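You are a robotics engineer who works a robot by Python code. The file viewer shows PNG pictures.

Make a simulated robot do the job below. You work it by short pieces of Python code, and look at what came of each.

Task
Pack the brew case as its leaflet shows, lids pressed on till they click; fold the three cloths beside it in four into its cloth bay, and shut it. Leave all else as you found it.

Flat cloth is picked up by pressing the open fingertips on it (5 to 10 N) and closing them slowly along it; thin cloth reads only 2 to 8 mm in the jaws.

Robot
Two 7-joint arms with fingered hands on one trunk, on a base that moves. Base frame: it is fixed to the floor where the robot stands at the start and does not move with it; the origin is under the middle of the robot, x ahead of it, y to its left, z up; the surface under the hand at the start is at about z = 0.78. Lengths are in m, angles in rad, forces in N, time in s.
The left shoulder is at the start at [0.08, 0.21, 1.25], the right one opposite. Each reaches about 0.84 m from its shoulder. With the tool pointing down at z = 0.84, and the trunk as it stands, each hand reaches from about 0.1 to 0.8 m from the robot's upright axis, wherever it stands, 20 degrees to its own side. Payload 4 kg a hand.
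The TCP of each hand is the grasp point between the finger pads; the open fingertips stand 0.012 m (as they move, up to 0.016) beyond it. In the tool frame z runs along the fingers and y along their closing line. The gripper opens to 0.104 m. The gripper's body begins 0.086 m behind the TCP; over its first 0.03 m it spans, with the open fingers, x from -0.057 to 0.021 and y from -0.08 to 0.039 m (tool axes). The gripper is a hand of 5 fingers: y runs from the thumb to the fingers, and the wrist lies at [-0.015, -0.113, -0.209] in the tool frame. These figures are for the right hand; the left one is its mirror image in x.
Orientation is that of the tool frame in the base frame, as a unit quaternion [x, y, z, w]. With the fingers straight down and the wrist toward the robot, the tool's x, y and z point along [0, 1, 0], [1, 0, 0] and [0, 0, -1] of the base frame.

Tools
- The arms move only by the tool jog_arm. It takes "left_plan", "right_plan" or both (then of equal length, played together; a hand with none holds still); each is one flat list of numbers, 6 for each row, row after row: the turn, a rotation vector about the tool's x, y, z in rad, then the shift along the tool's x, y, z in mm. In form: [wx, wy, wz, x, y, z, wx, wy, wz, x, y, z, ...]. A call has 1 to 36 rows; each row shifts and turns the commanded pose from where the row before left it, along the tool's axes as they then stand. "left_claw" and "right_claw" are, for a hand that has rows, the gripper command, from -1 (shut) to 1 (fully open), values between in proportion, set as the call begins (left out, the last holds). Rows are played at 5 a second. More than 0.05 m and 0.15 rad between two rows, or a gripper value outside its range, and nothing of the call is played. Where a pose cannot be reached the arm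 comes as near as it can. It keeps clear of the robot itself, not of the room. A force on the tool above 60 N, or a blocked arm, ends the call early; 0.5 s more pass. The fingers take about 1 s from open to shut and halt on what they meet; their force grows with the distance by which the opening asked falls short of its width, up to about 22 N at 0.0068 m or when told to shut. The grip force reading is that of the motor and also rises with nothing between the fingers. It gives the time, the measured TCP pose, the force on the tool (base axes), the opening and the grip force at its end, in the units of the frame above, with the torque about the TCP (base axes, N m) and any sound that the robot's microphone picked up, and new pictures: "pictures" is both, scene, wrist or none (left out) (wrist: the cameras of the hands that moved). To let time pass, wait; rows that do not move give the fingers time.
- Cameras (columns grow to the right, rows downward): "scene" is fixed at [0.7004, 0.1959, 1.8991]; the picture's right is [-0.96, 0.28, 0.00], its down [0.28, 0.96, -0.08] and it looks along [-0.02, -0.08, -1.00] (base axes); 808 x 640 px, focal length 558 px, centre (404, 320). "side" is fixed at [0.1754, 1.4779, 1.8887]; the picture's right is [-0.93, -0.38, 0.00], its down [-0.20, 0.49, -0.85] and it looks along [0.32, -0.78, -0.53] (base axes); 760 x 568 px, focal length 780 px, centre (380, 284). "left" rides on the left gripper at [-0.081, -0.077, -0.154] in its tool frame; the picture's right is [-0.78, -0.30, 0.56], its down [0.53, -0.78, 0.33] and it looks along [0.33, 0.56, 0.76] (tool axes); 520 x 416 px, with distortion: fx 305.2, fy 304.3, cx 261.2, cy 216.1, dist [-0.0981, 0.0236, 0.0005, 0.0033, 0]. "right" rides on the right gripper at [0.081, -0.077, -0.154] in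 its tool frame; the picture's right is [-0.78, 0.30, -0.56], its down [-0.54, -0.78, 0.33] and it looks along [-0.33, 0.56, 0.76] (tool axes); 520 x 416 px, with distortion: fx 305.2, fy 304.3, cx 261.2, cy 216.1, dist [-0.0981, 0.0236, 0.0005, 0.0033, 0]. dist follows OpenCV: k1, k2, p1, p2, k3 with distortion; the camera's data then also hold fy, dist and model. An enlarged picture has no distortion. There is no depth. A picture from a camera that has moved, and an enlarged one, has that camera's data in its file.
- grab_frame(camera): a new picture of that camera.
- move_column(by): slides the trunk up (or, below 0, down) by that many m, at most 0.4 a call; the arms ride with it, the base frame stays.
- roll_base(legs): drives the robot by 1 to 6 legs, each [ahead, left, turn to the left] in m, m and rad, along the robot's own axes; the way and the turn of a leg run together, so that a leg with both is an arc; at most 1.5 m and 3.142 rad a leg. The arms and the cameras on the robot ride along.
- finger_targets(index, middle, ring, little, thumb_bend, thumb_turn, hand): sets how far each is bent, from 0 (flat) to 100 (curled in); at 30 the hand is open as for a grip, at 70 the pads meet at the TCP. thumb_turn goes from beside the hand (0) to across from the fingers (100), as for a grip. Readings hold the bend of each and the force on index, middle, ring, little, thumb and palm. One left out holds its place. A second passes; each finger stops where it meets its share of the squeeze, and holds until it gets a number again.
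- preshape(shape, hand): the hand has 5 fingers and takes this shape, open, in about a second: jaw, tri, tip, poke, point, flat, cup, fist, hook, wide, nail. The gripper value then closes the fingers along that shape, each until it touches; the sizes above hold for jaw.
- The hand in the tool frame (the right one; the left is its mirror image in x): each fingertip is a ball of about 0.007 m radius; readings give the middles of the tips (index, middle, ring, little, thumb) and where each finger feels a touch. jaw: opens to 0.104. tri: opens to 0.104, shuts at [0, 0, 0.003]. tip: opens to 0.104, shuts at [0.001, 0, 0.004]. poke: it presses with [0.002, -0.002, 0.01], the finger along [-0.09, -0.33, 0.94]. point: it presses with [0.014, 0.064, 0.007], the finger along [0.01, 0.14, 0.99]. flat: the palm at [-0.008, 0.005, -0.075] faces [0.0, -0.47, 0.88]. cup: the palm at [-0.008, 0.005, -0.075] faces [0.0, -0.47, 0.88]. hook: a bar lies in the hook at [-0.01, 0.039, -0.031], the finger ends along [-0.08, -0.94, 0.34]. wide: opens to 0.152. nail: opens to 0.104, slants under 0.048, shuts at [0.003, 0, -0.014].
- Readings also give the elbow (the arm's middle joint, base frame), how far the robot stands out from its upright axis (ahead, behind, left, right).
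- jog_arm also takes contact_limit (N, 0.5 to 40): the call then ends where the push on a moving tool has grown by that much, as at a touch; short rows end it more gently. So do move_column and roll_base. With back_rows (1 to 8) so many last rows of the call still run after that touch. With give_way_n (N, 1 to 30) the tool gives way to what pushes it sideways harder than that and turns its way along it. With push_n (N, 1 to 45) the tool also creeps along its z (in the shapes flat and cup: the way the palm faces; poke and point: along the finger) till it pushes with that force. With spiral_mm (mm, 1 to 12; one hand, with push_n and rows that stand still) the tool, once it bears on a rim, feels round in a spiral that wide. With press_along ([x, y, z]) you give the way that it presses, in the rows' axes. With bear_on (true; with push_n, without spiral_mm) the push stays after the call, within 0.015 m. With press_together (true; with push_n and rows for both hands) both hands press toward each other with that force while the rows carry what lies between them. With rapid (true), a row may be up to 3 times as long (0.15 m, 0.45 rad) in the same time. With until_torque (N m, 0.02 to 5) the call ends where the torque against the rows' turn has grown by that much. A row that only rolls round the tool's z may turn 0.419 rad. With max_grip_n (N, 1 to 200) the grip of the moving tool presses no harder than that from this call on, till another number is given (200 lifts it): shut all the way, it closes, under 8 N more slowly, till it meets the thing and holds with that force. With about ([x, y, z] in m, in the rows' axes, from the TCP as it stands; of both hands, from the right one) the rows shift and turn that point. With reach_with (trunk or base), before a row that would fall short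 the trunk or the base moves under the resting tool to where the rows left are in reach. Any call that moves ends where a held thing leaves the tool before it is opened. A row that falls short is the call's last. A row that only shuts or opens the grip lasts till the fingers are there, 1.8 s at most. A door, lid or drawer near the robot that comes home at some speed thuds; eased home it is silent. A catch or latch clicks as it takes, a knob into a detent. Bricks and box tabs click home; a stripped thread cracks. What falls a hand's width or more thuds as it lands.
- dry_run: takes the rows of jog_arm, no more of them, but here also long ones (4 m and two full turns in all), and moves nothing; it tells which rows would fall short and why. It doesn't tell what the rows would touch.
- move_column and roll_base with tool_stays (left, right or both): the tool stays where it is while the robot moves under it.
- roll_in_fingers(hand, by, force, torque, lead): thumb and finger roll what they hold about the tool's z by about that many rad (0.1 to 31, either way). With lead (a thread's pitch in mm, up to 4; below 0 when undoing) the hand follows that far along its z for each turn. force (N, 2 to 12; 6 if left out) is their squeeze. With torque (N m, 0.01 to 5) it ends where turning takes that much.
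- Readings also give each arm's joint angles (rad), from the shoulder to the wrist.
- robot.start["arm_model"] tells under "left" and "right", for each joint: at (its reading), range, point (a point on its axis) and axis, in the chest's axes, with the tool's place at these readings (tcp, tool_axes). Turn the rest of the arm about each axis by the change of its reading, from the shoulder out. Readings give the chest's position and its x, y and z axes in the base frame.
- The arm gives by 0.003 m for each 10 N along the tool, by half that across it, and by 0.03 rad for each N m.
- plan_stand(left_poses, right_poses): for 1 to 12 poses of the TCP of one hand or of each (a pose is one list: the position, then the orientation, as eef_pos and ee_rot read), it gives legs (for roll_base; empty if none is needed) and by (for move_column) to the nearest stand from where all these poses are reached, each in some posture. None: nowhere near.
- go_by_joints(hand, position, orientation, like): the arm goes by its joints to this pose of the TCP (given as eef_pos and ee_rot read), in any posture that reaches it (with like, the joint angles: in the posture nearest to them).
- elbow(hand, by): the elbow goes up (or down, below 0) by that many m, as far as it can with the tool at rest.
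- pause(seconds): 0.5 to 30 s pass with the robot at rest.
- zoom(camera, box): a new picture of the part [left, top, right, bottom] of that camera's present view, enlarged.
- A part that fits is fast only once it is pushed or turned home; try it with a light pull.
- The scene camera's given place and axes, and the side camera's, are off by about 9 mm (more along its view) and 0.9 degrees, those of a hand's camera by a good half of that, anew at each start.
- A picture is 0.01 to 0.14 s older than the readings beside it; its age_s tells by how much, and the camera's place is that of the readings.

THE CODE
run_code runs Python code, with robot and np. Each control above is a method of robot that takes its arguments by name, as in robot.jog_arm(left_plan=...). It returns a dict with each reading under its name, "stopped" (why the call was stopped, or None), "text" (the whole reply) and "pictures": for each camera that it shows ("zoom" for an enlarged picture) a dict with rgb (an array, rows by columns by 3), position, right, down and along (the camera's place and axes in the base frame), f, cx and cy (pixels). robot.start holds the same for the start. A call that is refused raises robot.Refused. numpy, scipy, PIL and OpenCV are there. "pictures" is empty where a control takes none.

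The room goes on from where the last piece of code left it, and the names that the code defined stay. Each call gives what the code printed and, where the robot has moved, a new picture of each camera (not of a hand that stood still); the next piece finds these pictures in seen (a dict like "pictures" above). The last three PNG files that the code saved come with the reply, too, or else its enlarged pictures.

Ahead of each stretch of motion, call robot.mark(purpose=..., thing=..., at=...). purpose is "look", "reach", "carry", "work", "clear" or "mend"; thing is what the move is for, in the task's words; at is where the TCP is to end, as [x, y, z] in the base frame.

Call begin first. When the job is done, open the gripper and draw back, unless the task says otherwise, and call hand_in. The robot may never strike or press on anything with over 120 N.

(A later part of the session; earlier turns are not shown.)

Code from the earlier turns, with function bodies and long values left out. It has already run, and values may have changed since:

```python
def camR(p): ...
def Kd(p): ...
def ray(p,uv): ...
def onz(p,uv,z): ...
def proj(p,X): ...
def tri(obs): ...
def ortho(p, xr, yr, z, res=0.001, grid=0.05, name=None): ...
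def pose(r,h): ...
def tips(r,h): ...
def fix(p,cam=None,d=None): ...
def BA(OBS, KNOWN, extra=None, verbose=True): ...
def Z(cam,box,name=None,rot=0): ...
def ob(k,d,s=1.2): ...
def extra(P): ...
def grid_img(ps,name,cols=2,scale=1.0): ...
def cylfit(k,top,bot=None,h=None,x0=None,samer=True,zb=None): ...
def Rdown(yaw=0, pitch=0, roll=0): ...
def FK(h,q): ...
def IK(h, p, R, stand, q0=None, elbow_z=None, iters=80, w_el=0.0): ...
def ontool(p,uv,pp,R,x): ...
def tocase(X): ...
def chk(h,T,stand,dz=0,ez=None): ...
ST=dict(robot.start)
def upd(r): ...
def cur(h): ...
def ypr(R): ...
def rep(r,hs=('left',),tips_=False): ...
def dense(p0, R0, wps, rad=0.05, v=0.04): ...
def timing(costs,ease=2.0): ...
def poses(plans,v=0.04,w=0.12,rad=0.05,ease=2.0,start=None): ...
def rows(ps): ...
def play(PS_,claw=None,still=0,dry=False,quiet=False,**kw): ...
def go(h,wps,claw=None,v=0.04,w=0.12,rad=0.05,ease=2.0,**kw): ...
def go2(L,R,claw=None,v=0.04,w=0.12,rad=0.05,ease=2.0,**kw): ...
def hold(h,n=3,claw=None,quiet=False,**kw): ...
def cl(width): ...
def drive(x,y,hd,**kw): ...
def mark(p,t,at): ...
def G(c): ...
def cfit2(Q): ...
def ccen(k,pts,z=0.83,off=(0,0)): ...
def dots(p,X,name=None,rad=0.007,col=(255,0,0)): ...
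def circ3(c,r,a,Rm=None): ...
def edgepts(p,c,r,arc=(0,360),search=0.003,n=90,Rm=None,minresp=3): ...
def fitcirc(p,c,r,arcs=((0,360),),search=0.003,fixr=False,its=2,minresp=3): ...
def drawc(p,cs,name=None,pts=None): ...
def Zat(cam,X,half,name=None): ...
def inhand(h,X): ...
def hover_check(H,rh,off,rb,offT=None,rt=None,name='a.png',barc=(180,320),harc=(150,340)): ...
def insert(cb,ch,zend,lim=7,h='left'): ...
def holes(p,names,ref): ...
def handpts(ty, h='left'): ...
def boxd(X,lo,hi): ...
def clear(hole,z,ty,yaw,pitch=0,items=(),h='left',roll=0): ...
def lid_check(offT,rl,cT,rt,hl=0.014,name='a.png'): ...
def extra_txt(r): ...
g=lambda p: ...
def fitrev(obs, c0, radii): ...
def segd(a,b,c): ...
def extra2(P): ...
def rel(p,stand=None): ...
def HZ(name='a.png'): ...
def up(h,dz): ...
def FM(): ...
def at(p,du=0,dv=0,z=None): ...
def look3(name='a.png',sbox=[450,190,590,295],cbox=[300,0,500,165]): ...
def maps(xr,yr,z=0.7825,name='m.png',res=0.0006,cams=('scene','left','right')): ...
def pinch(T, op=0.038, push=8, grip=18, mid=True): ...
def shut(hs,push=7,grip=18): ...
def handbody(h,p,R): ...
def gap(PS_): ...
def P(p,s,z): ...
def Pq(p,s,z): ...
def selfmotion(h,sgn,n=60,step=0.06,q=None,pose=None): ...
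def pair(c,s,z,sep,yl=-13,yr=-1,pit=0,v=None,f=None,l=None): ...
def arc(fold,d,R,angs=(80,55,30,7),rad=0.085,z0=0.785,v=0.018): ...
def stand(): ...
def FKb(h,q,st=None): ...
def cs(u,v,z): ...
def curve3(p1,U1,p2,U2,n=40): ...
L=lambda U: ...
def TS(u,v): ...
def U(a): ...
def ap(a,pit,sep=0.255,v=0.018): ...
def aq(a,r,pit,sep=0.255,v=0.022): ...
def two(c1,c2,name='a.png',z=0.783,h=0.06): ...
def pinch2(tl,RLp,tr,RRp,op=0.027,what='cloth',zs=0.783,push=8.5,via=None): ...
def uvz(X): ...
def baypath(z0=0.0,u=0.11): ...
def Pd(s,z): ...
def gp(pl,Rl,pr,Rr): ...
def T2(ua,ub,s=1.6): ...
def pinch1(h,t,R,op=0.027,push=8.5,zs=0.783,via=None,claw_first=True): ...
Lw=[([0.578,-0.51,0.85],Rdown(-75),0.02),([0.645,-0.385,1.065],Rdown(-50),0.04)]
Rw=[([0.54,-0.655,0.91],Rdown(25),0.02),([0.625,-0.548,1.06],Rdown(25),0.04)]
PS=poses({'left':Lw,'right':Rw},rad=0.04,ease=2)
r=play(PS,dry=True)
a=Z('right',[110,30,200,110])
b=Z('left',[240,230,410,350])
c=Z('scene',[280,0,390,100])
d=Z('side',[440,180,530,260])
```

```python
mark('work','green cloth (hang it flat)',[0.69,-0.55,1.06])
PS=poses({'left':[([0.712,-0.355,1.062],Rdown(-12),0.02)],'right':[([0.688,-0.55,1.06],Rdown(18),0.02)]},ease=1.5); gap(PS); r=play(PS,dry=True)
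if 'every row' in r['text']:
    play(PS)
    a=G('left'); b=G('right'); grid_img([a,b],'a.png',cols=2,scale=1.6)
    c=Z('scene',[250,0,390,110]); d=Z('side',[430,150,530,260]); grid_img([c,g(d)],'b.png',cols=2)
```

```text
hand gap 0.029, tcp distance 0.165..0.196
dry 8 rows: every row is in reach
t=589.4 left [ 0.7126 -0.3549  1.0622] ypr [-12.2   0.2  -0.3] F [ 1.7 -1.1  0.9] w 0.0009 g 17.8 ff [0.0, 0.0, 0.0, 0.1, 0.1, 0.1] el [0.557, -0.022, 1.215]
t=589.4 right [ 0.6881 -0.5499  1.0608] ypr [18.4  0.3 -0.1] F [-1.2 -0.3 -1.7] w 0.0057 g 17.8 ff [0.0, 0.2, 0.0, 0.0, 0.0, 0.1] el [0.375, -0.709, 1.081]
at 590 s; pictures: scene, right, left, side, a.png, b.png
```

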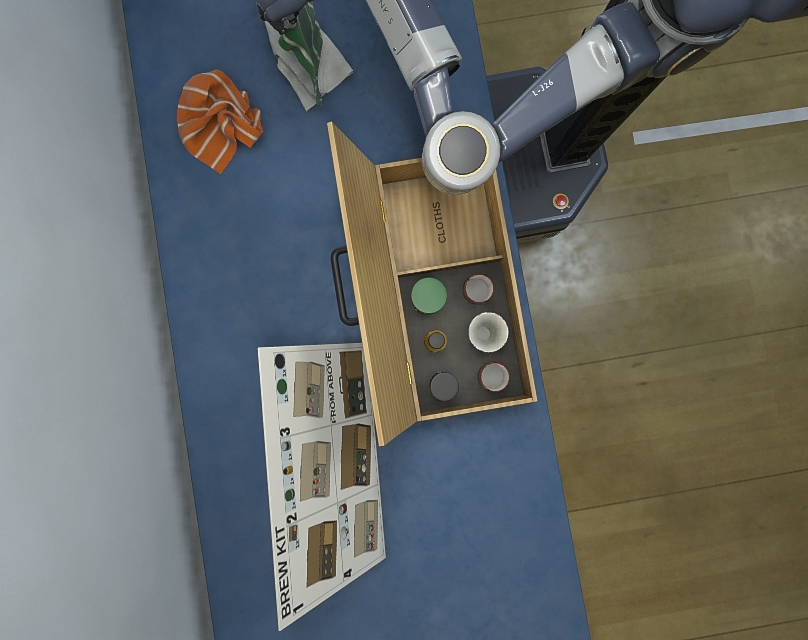

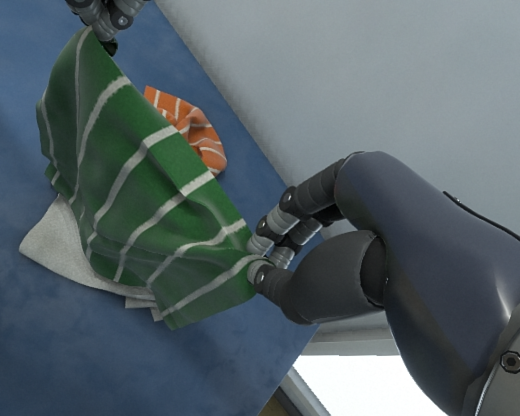

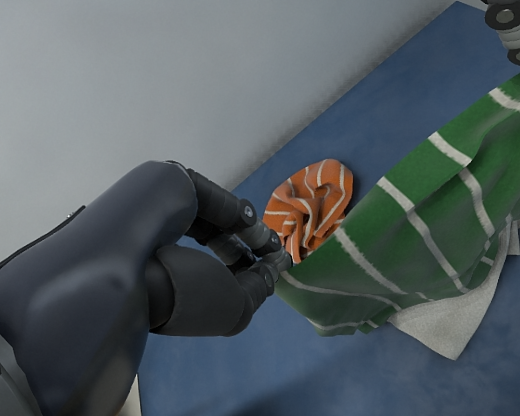

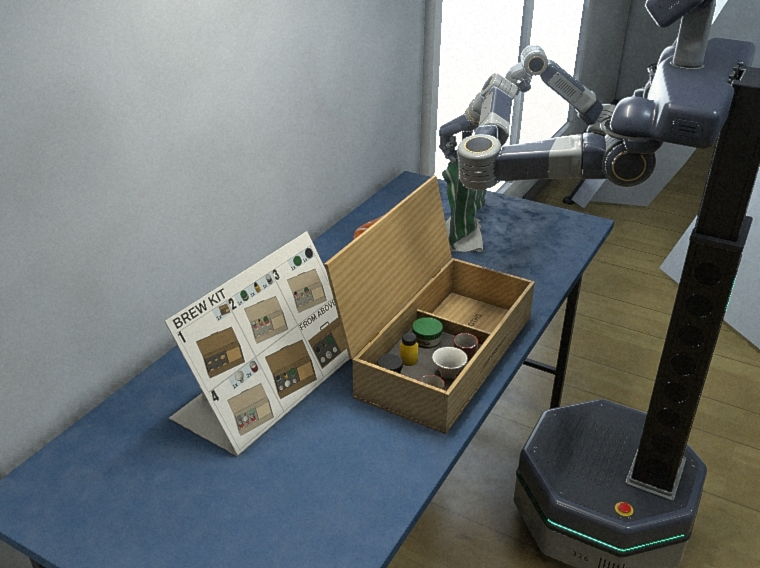

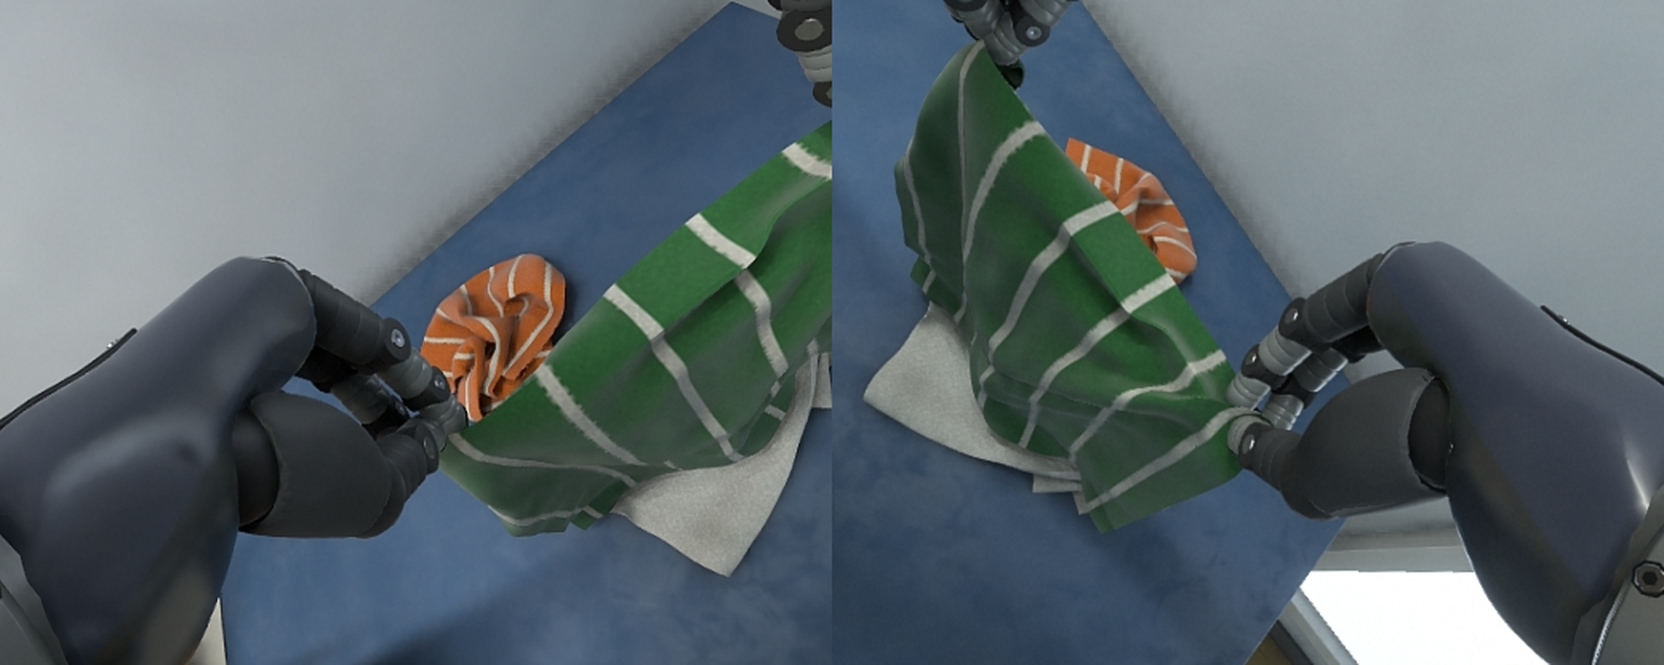

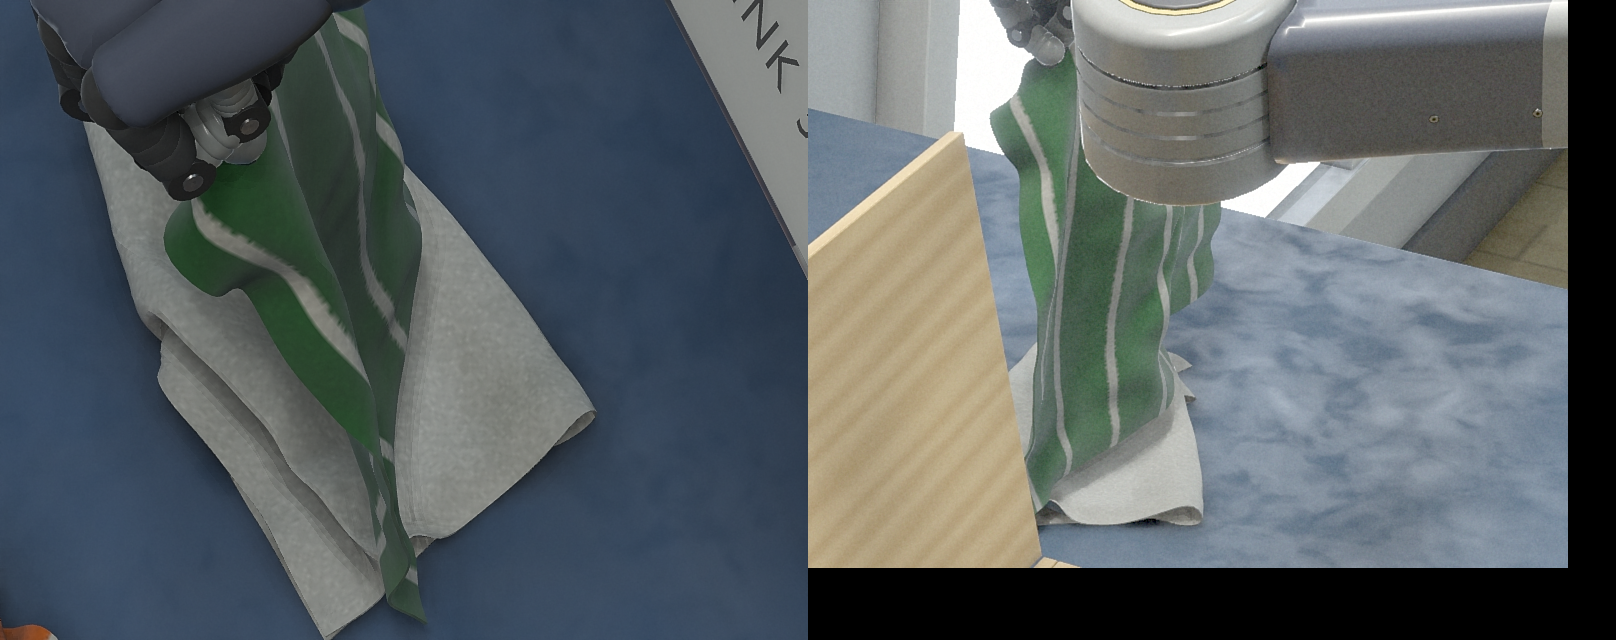

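```python
C0=(0.70,-0.4525)
mark('work','green cloth (spread it flat)',[0.424,-0.42,0.814])
W=[pair(C0,s,z,0.197,-14,14,0,v) for s,z,v in [(-0.03,1.036,0.014),(-0.065,1.015,0.016),(-0.245,0.835,0.02),(-0.275,0.814,0.012)]]
PS=poses({'left':[w[0] for w in W],'right':[w[1] for w in W]},rad=0.03,ease=2); gap(PS); r=play(PS,dry=True)
if 'every row' in r['text']:
    play(PS)
    maps((0.33,0.78),(-0.62,-0.2),res=0.0007)
```

```text
hand gap 0.024, tcp distance 0.197..0.197
dry 24 rows: every row is in reach
t=596.2 left [ 0.4373 -0.3215  0.8154] ypr [-13.8  -0.3  -0. ] F [ 2.4 -1.  -0.9] w 0.0009 g 17.7 ff [0.0, 0.1, 0.0, 0.1, 0.0, 0.0] el [0.494, -0.031, 1.063]
t=596.2 right [ 0.4157 -0.5153  0.8142] ypr [13.4 -0.2  0.1] F [ 0.2  0.8 -1.9] w 0.0057 g 17.7 ff [0.0, 0.1, 0.1, 0.1, 0.0, 0.0] el [0.168, -0.292, 1.053]
   off target left [-1.8 -0.3  1.4]
   off target right [0.7 1.5 0.2]
at 596 s; pictures: scene, right, left, side, m.png
```

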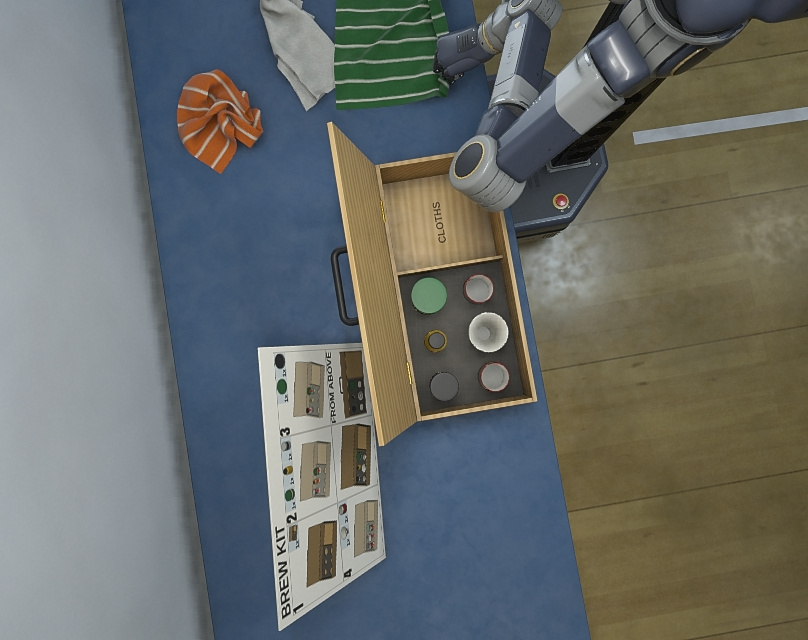

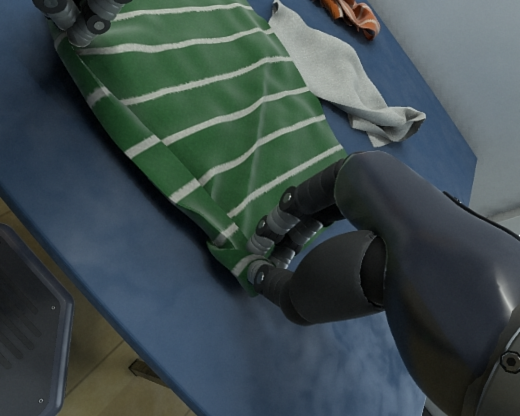

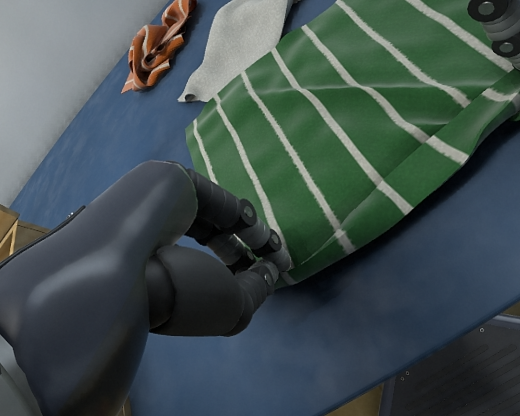

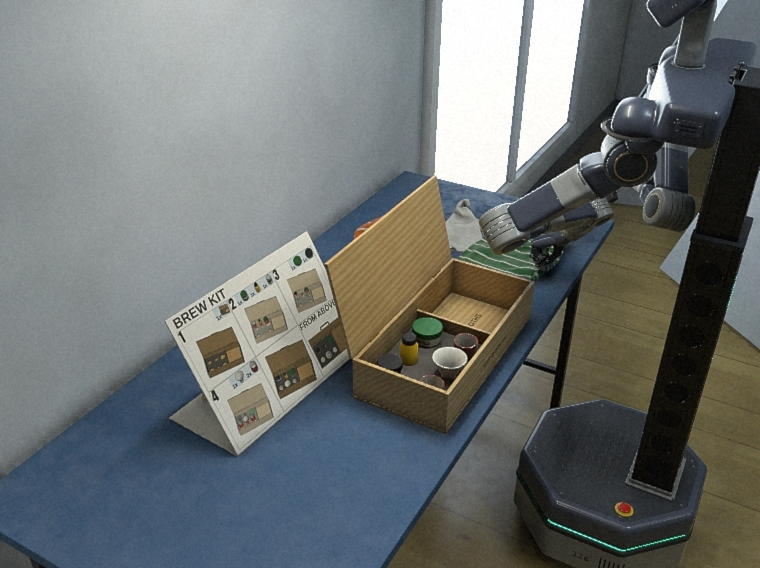

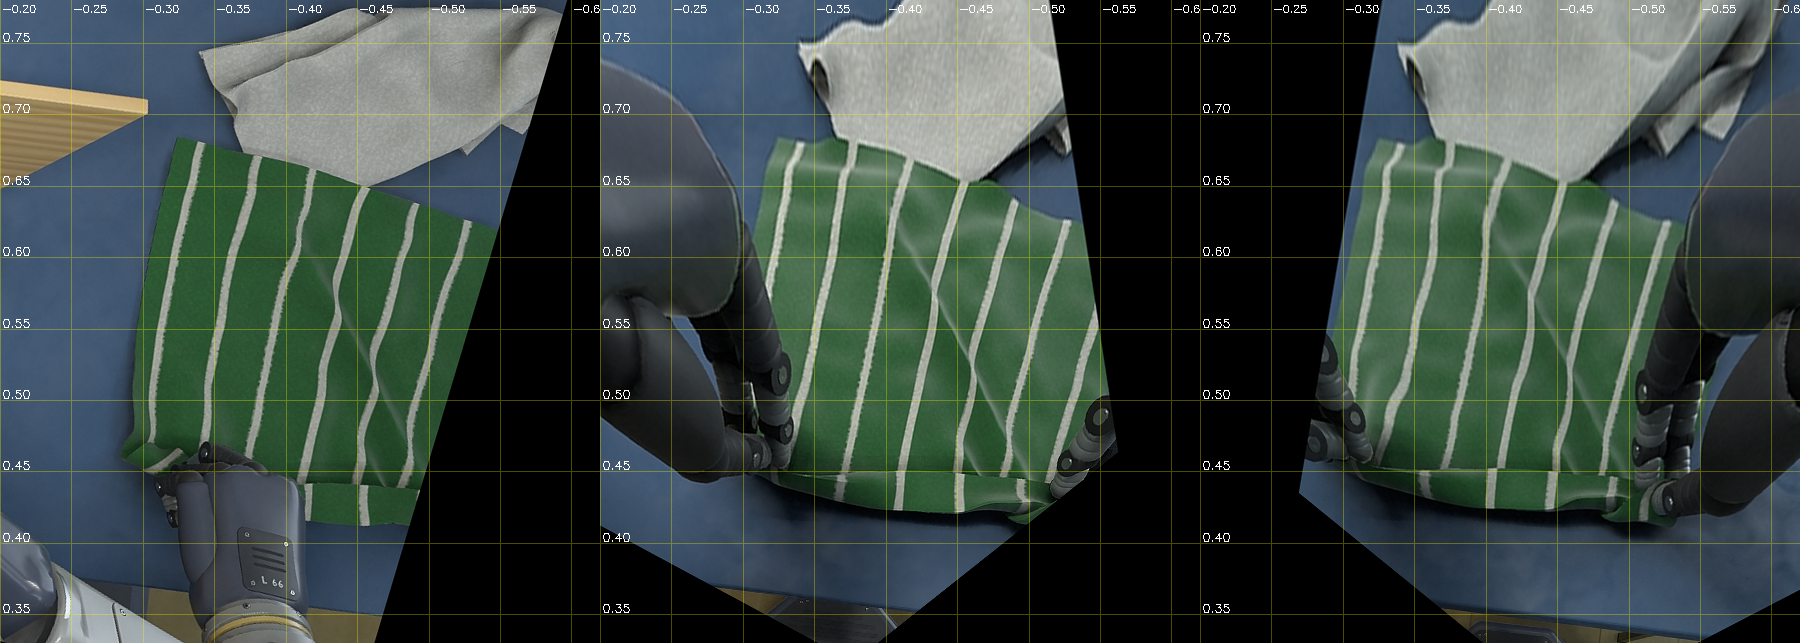

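```python
HZ('a.png')
W=[pair(C0,s,z,0.197,-14,14,0,v) for s,z,v in [(-0.29,0.803,0.01),(-0.325,0.80,0.01)]]
PS=poses({'left':[w[0] for w in W],'right':[w[1] for w in W]},rad=0.01,ease=1); gap(PS); r=play(PS,dry=True); print(r['text'][:600])
print(stand())
```

```text
hand gap 0.021, tcp distance 0.195..0.197
dry 7 rows: every row is in reach
every row is in reach
left fingertips at the last pose, as now bent (base frame): [[0.395, -0.327, 0.795], [0.393, -0.306, 0.799], [0.391, -0.29, 0.865], [0.392, -0.278, 0.87], [0.394, -0.318, 0.801]]
right fingertips at the last pose, as now bent (base frame): [[0.375, -0.5, 0.796], [0.376, -0.517, 0.797], [0.367, -0.536, 0.865], [0.368, -0.548, 0.87], [0.362, -0.509, 0.798]]
(0.167, -0.2965, -0.11, 1.25)
at 596 s; pictures: scene, side, a.png
```

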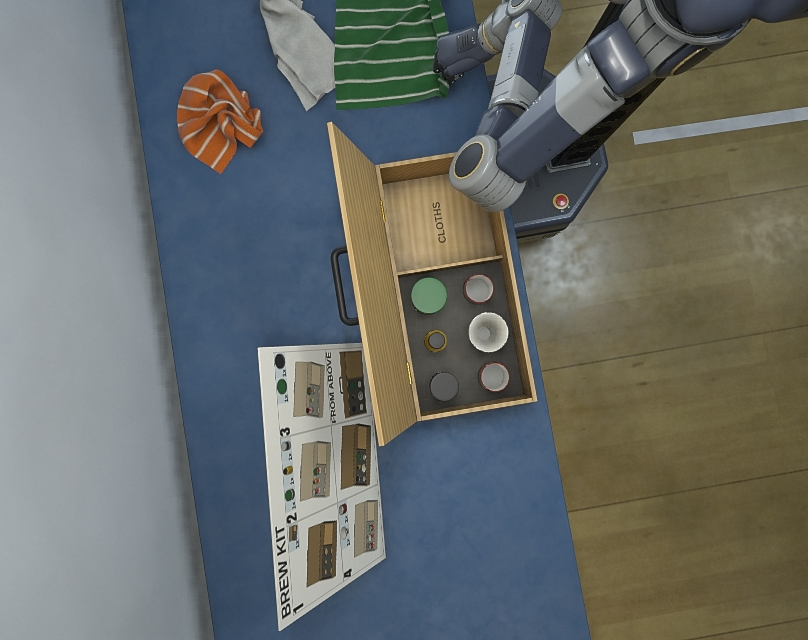

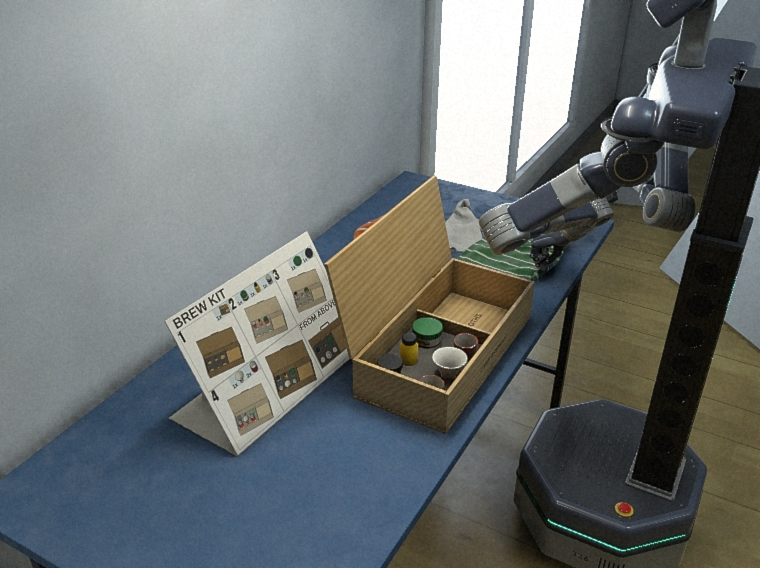

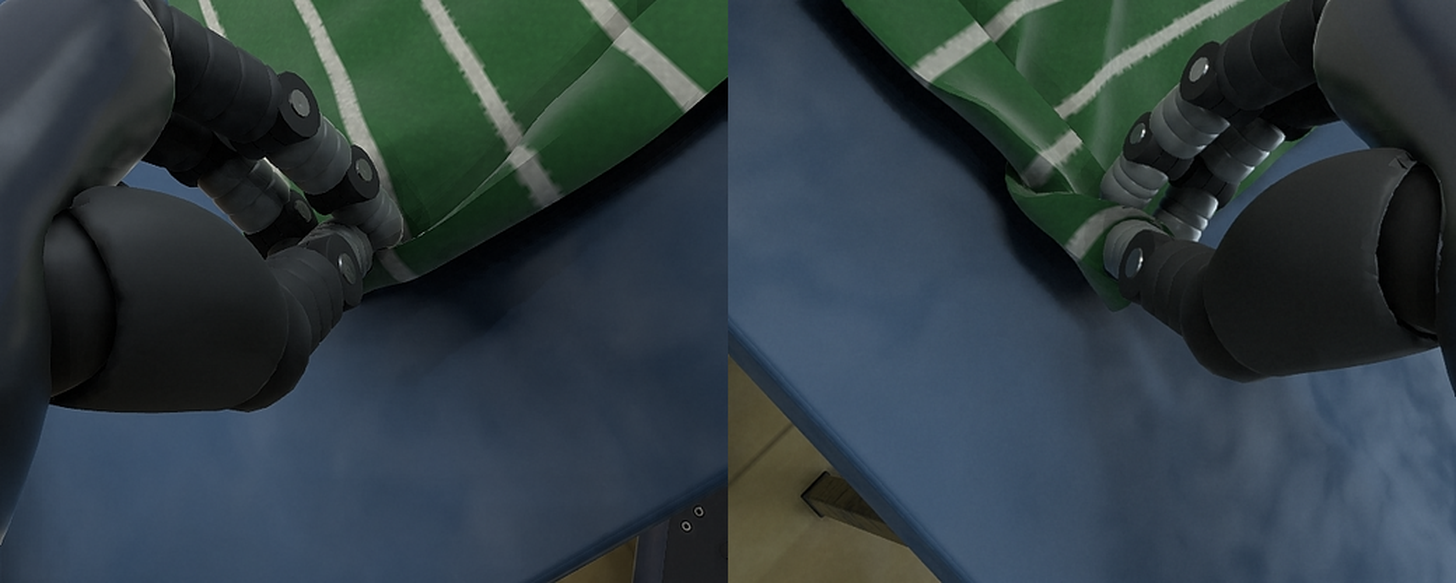

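```python
mark('clear','green cloth',[0.41,-0.415,0.82])
W=[pair(C0,s,z,0.2,-14,14,0,v) for s,z,v in [(-0.287,0.812,0.006)]]
PS=poses({'left':[w[0] for w in W],'right':[w[1] for w in W]},rad=0.01,ease=1)
play(PS,quiet=True)
W=[pair(C0,s,z,0.2,-14,14,0,v) for s,z,v in [(-0.302,0.812,0.004)]]
PS=poses({'left':[w[0] for w in W],'right':[w[1] for w in W]},rad=0.01,ease=1)
play(PS,claw={'left':cl(0.03),'right':cl(0.03)},max_grip_n=200)
maps((0.33,0.72),(-0.62,-0.22),res=0.00065); HZ('a.png')
```

```text
t=598.8 left [ 0.4127 -0.3163  0.8116] ypr [-14.3   0.2   0. ] F [ 4.5  1.2 -1.6] w 0.0319 g 0.0 ff [0.0, 0.1, 0.0, 0.1, 0.1, 0.1] el [0.487, -0.037, 1.052]
t=598.8 right [ 0.3877 -0.5153  0.8115] ypr [13.9  0.1 -0.2] F [ 0.6  0.8 -0.4] w 0.0317 g 0.0 ff [0.1, 0.1, 0.0, 0.0, 0.1, 0.0] el [0.158, -0.285, 1.064]
at 599 s; pictures: scene, right, left, side, m.png, a.png
```

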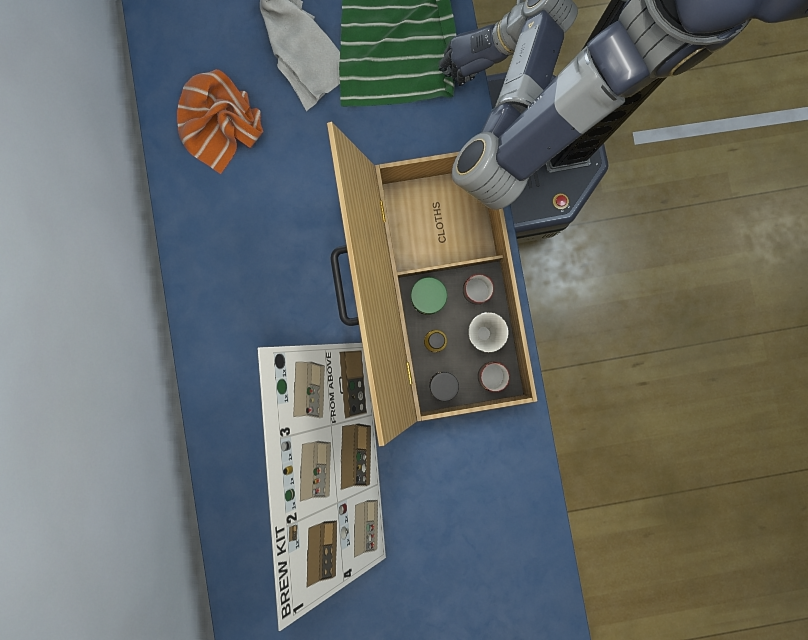

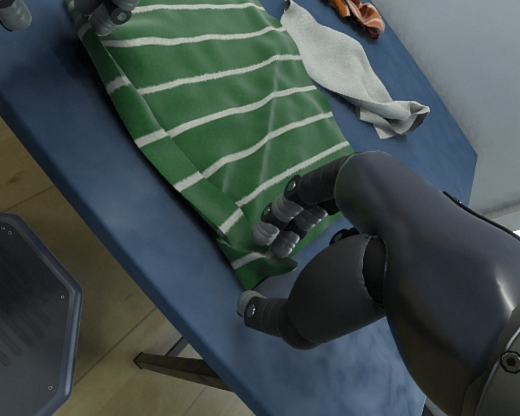

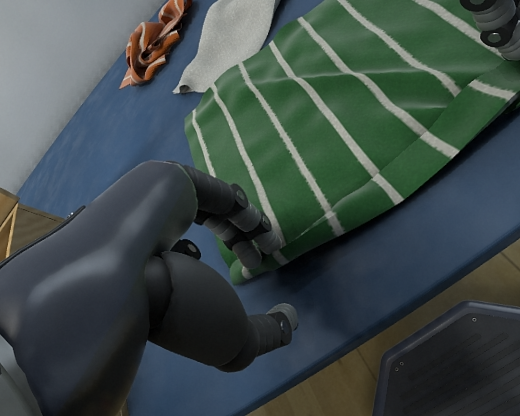

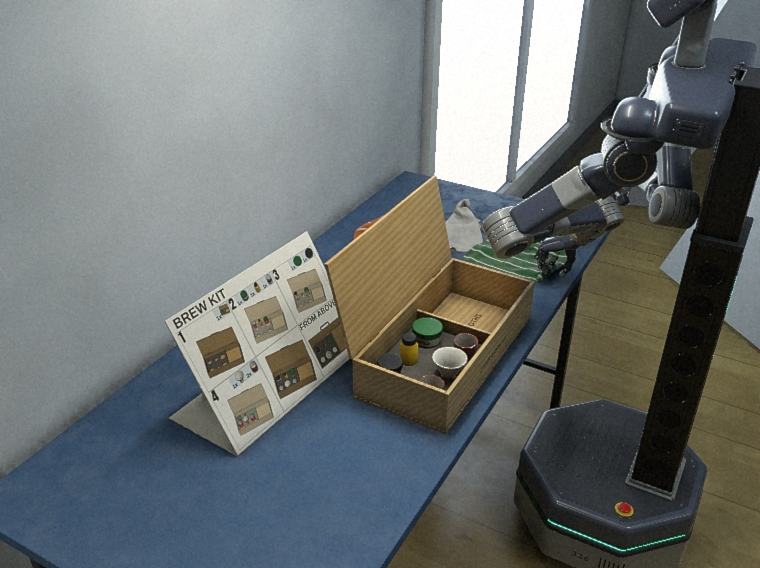

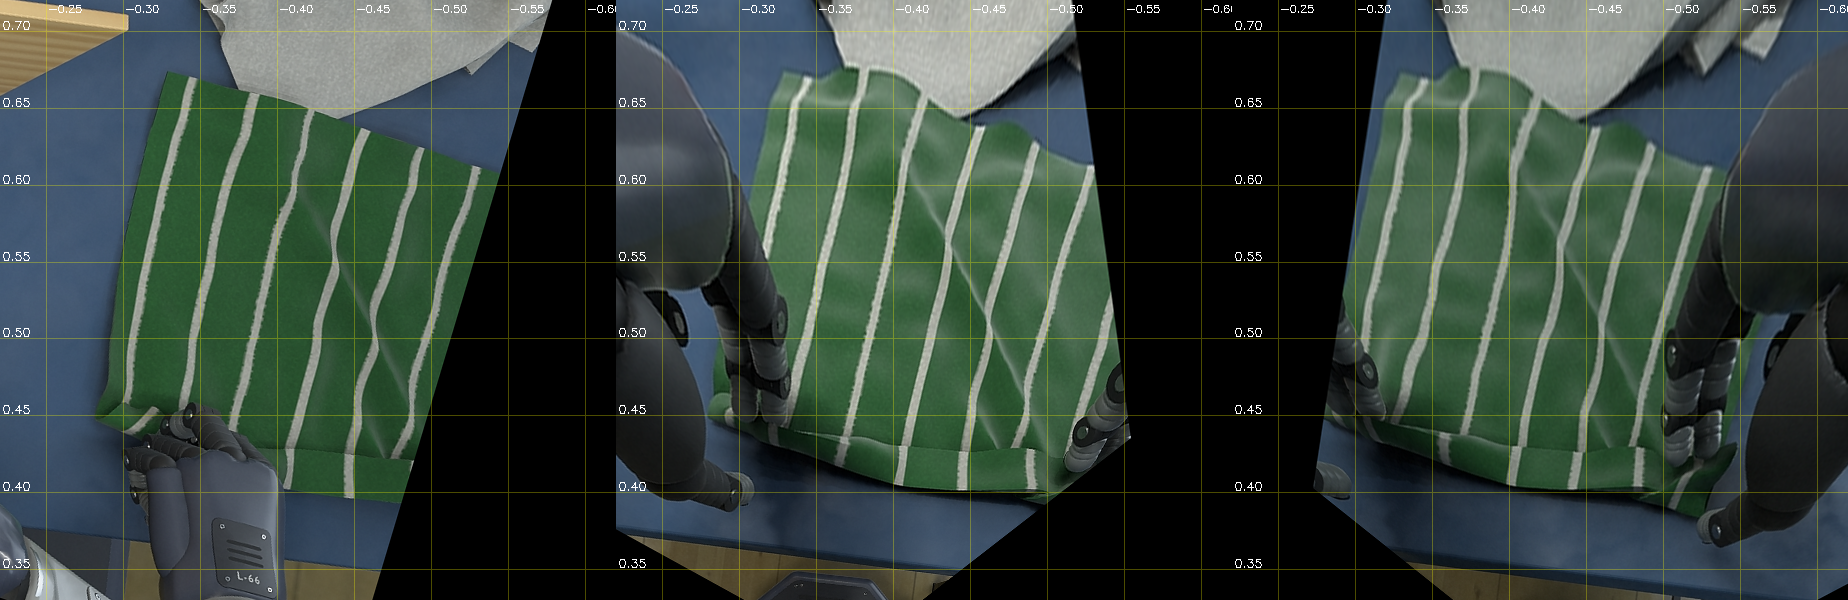

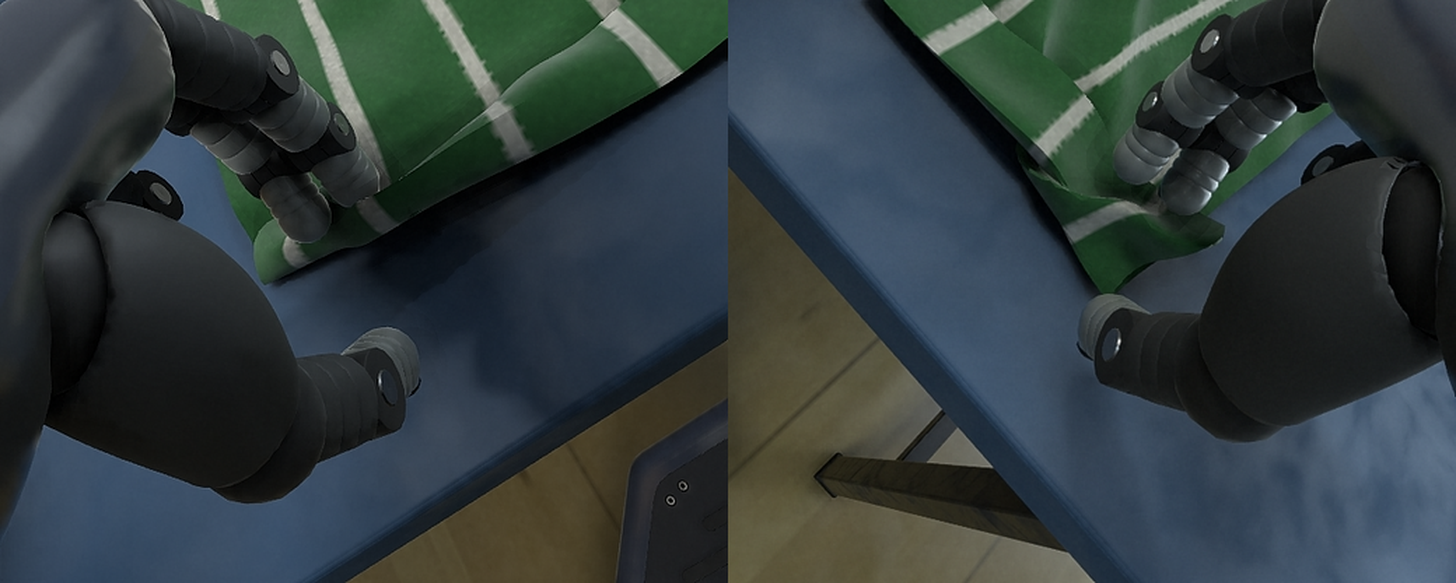

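```python
print([k for k in ST.keys()][:60])
r=play(poses({'left':[(cur('left')[0]+[0,0,0.001],cur('left')[1])],'right':[(cur('right')[0]+[0,0,0.001],cur('right')[1])]}),dry=True); print(r['text'])
a=Z('right',[150,150,330,300]); b=Z('left',[190,170,420,300]); grid_img([b,a],'a.png',cols=2,scale=1.6)
```

```text
['stopped', 'text', 'clock', 'left_eef_pos', 'left_ee_rot', 'left_contact_force', 'left_moment', 'left_grip_width', 'left_grip_force', 'left_shape', 'left_bend', 'left_finger forces', 'left_fingertips', 'left_joint angles', 'left_elbow', 'right_eef_pos', 'right_ee_rot', 'right_contact_force', 'right_moment', 'right_grip_width', 'right_grip_force', 'right_shape', 'right_bend', 'right_finger forces', 'right_fingertips', 'right_joint angles', 'right_elbow', 'trunk travel left (down, up)', 'robot x, y, heading', 'stands out', 'chest position', 'chest axes', 'pictures', 'arm_model', "left joints allow a turn about the tool's z of", "right joints allow a turn about the tool's z of", 'left_mean force', 'left_touch', 'right_mean force', 'stopped in row 11 (left hand)', 'right_touch']
dry 1 rows: every row is in reach
every row is in reach
left fingertips at the last pose, as now bent (base frame): [[0.432, -0.331, 0.809], [0.435, -0.314, 0.809], [0.412, -0.291, 0.868], [0.413, -0.28, 0.875], [0.391, -0.311, 0.809]]
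right fingertips at the last pose, as now bent (base frame): [[0.407, -0.502, 0.809], [0.411, -0.519, 0.809], [0.387, -0.541, 0.868], [0.389, -0.553, 0.875], [0.365, -0.521, 0.81]]
at 599 s; pictures: scene, side, a.png
```

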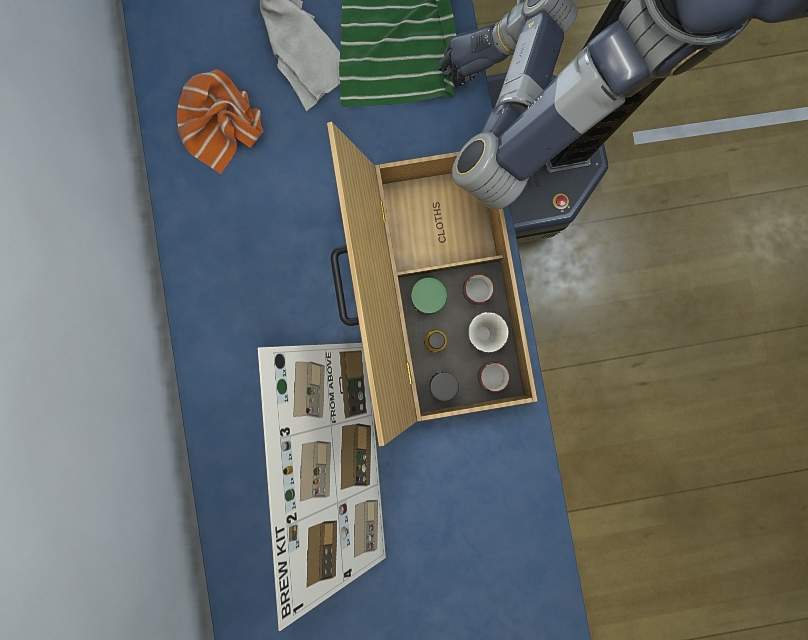

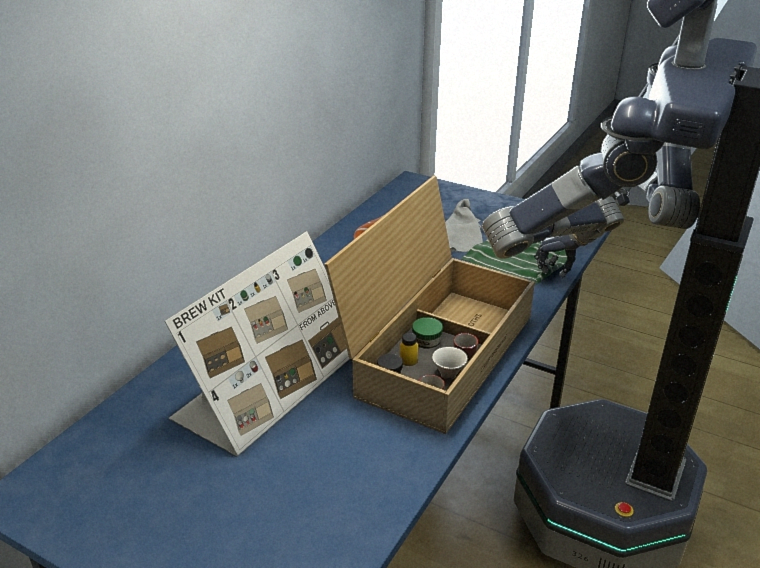

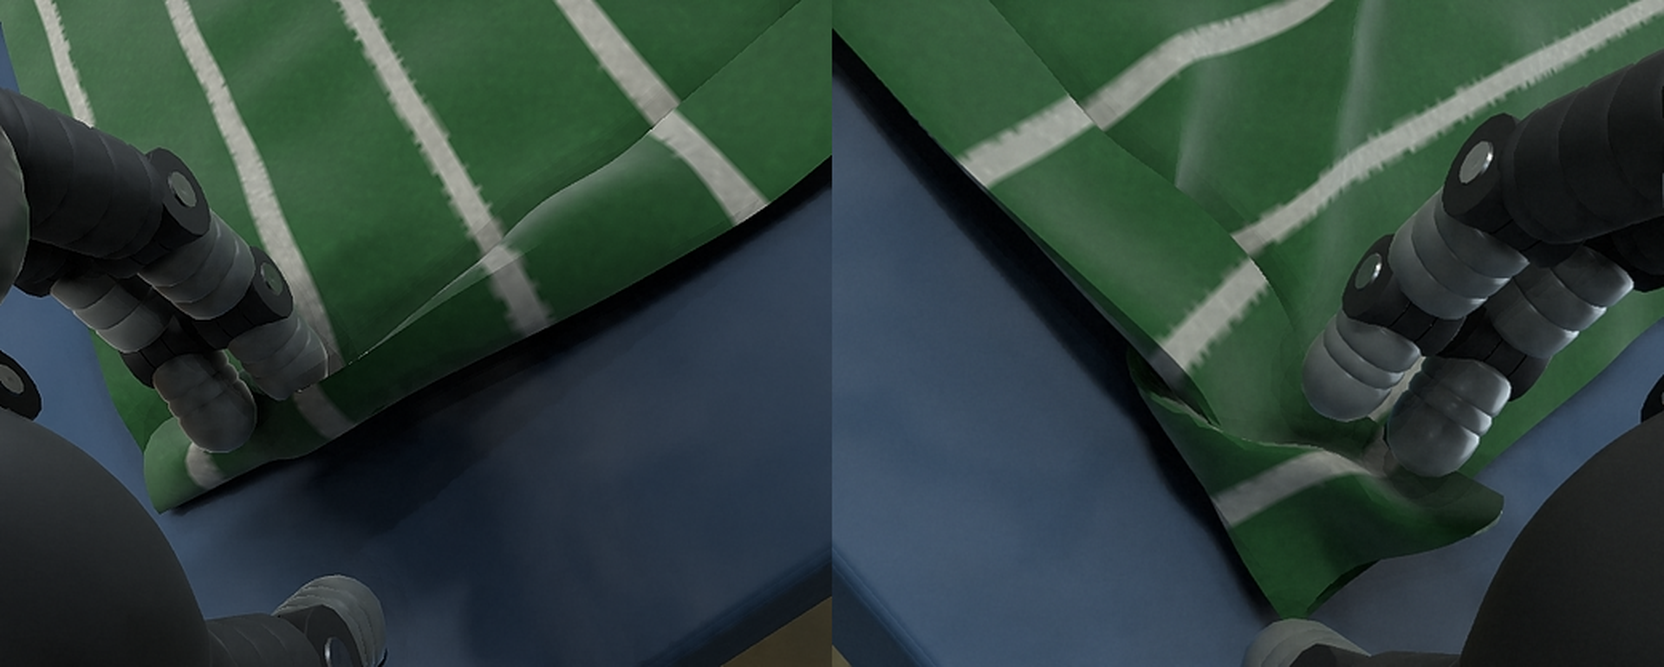

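```python
mark('work','green cloth (turn out the hem)',[0.35,-0.505,0.803])
Rl=Rdown(-12,-15); Rr=Rdown(8,-15)
Lw=[([0.436,-0.315,0.824],Rl,0.012),([0.444,-0.314,0.803],Rl,0.008),([0.372,-0.297,0.803],Rl,0.011)]
Rw=[([0.416,-0.517,0.826],Rr,0.012),([0.425,-0.517,0.803],Rr,0.008),([0.346,-0.508,0.803],Rr,0.011)]
PS=poses({'left':Lw,'right':Rw},rad=0.006,ease=1); gap(PS); r=play(PS,dry=True)
if 'every row' in r['text']:
    play(PS)
    maps((0.31,0.70),(-0.62,-0.22),res=0.00065); HZ('a.png')
```

```text
hand gap 0.000, tcp distance 0.201..0.213
dry 14 rows: every row is in reach
t=602.7 left [ 0.3724 -0.298   0.8027] ypr [-12.1 -14.8   0.1] F [ 2.8  0.5 -1.5] w 0.0328 g 0.0 ff [0.0, 0.0, 0.1, 0.0, 0.0, 0.0] el [0.474, -0.015, 1.047]
t=602.7 right [ 0.3462 -0.5084  0.8039] ypr [  8.  -15.2  -0.1] F [ 0.6  1.3 -1.5] w 0.0317 g 0.2 ff [0.1, 0.0, 0.0, 0.1, 0.0, 0.1] el [0.17, -0.262, 1.093]
at 603 s; pictures: scene, right, left, side, m.png, a.png
```

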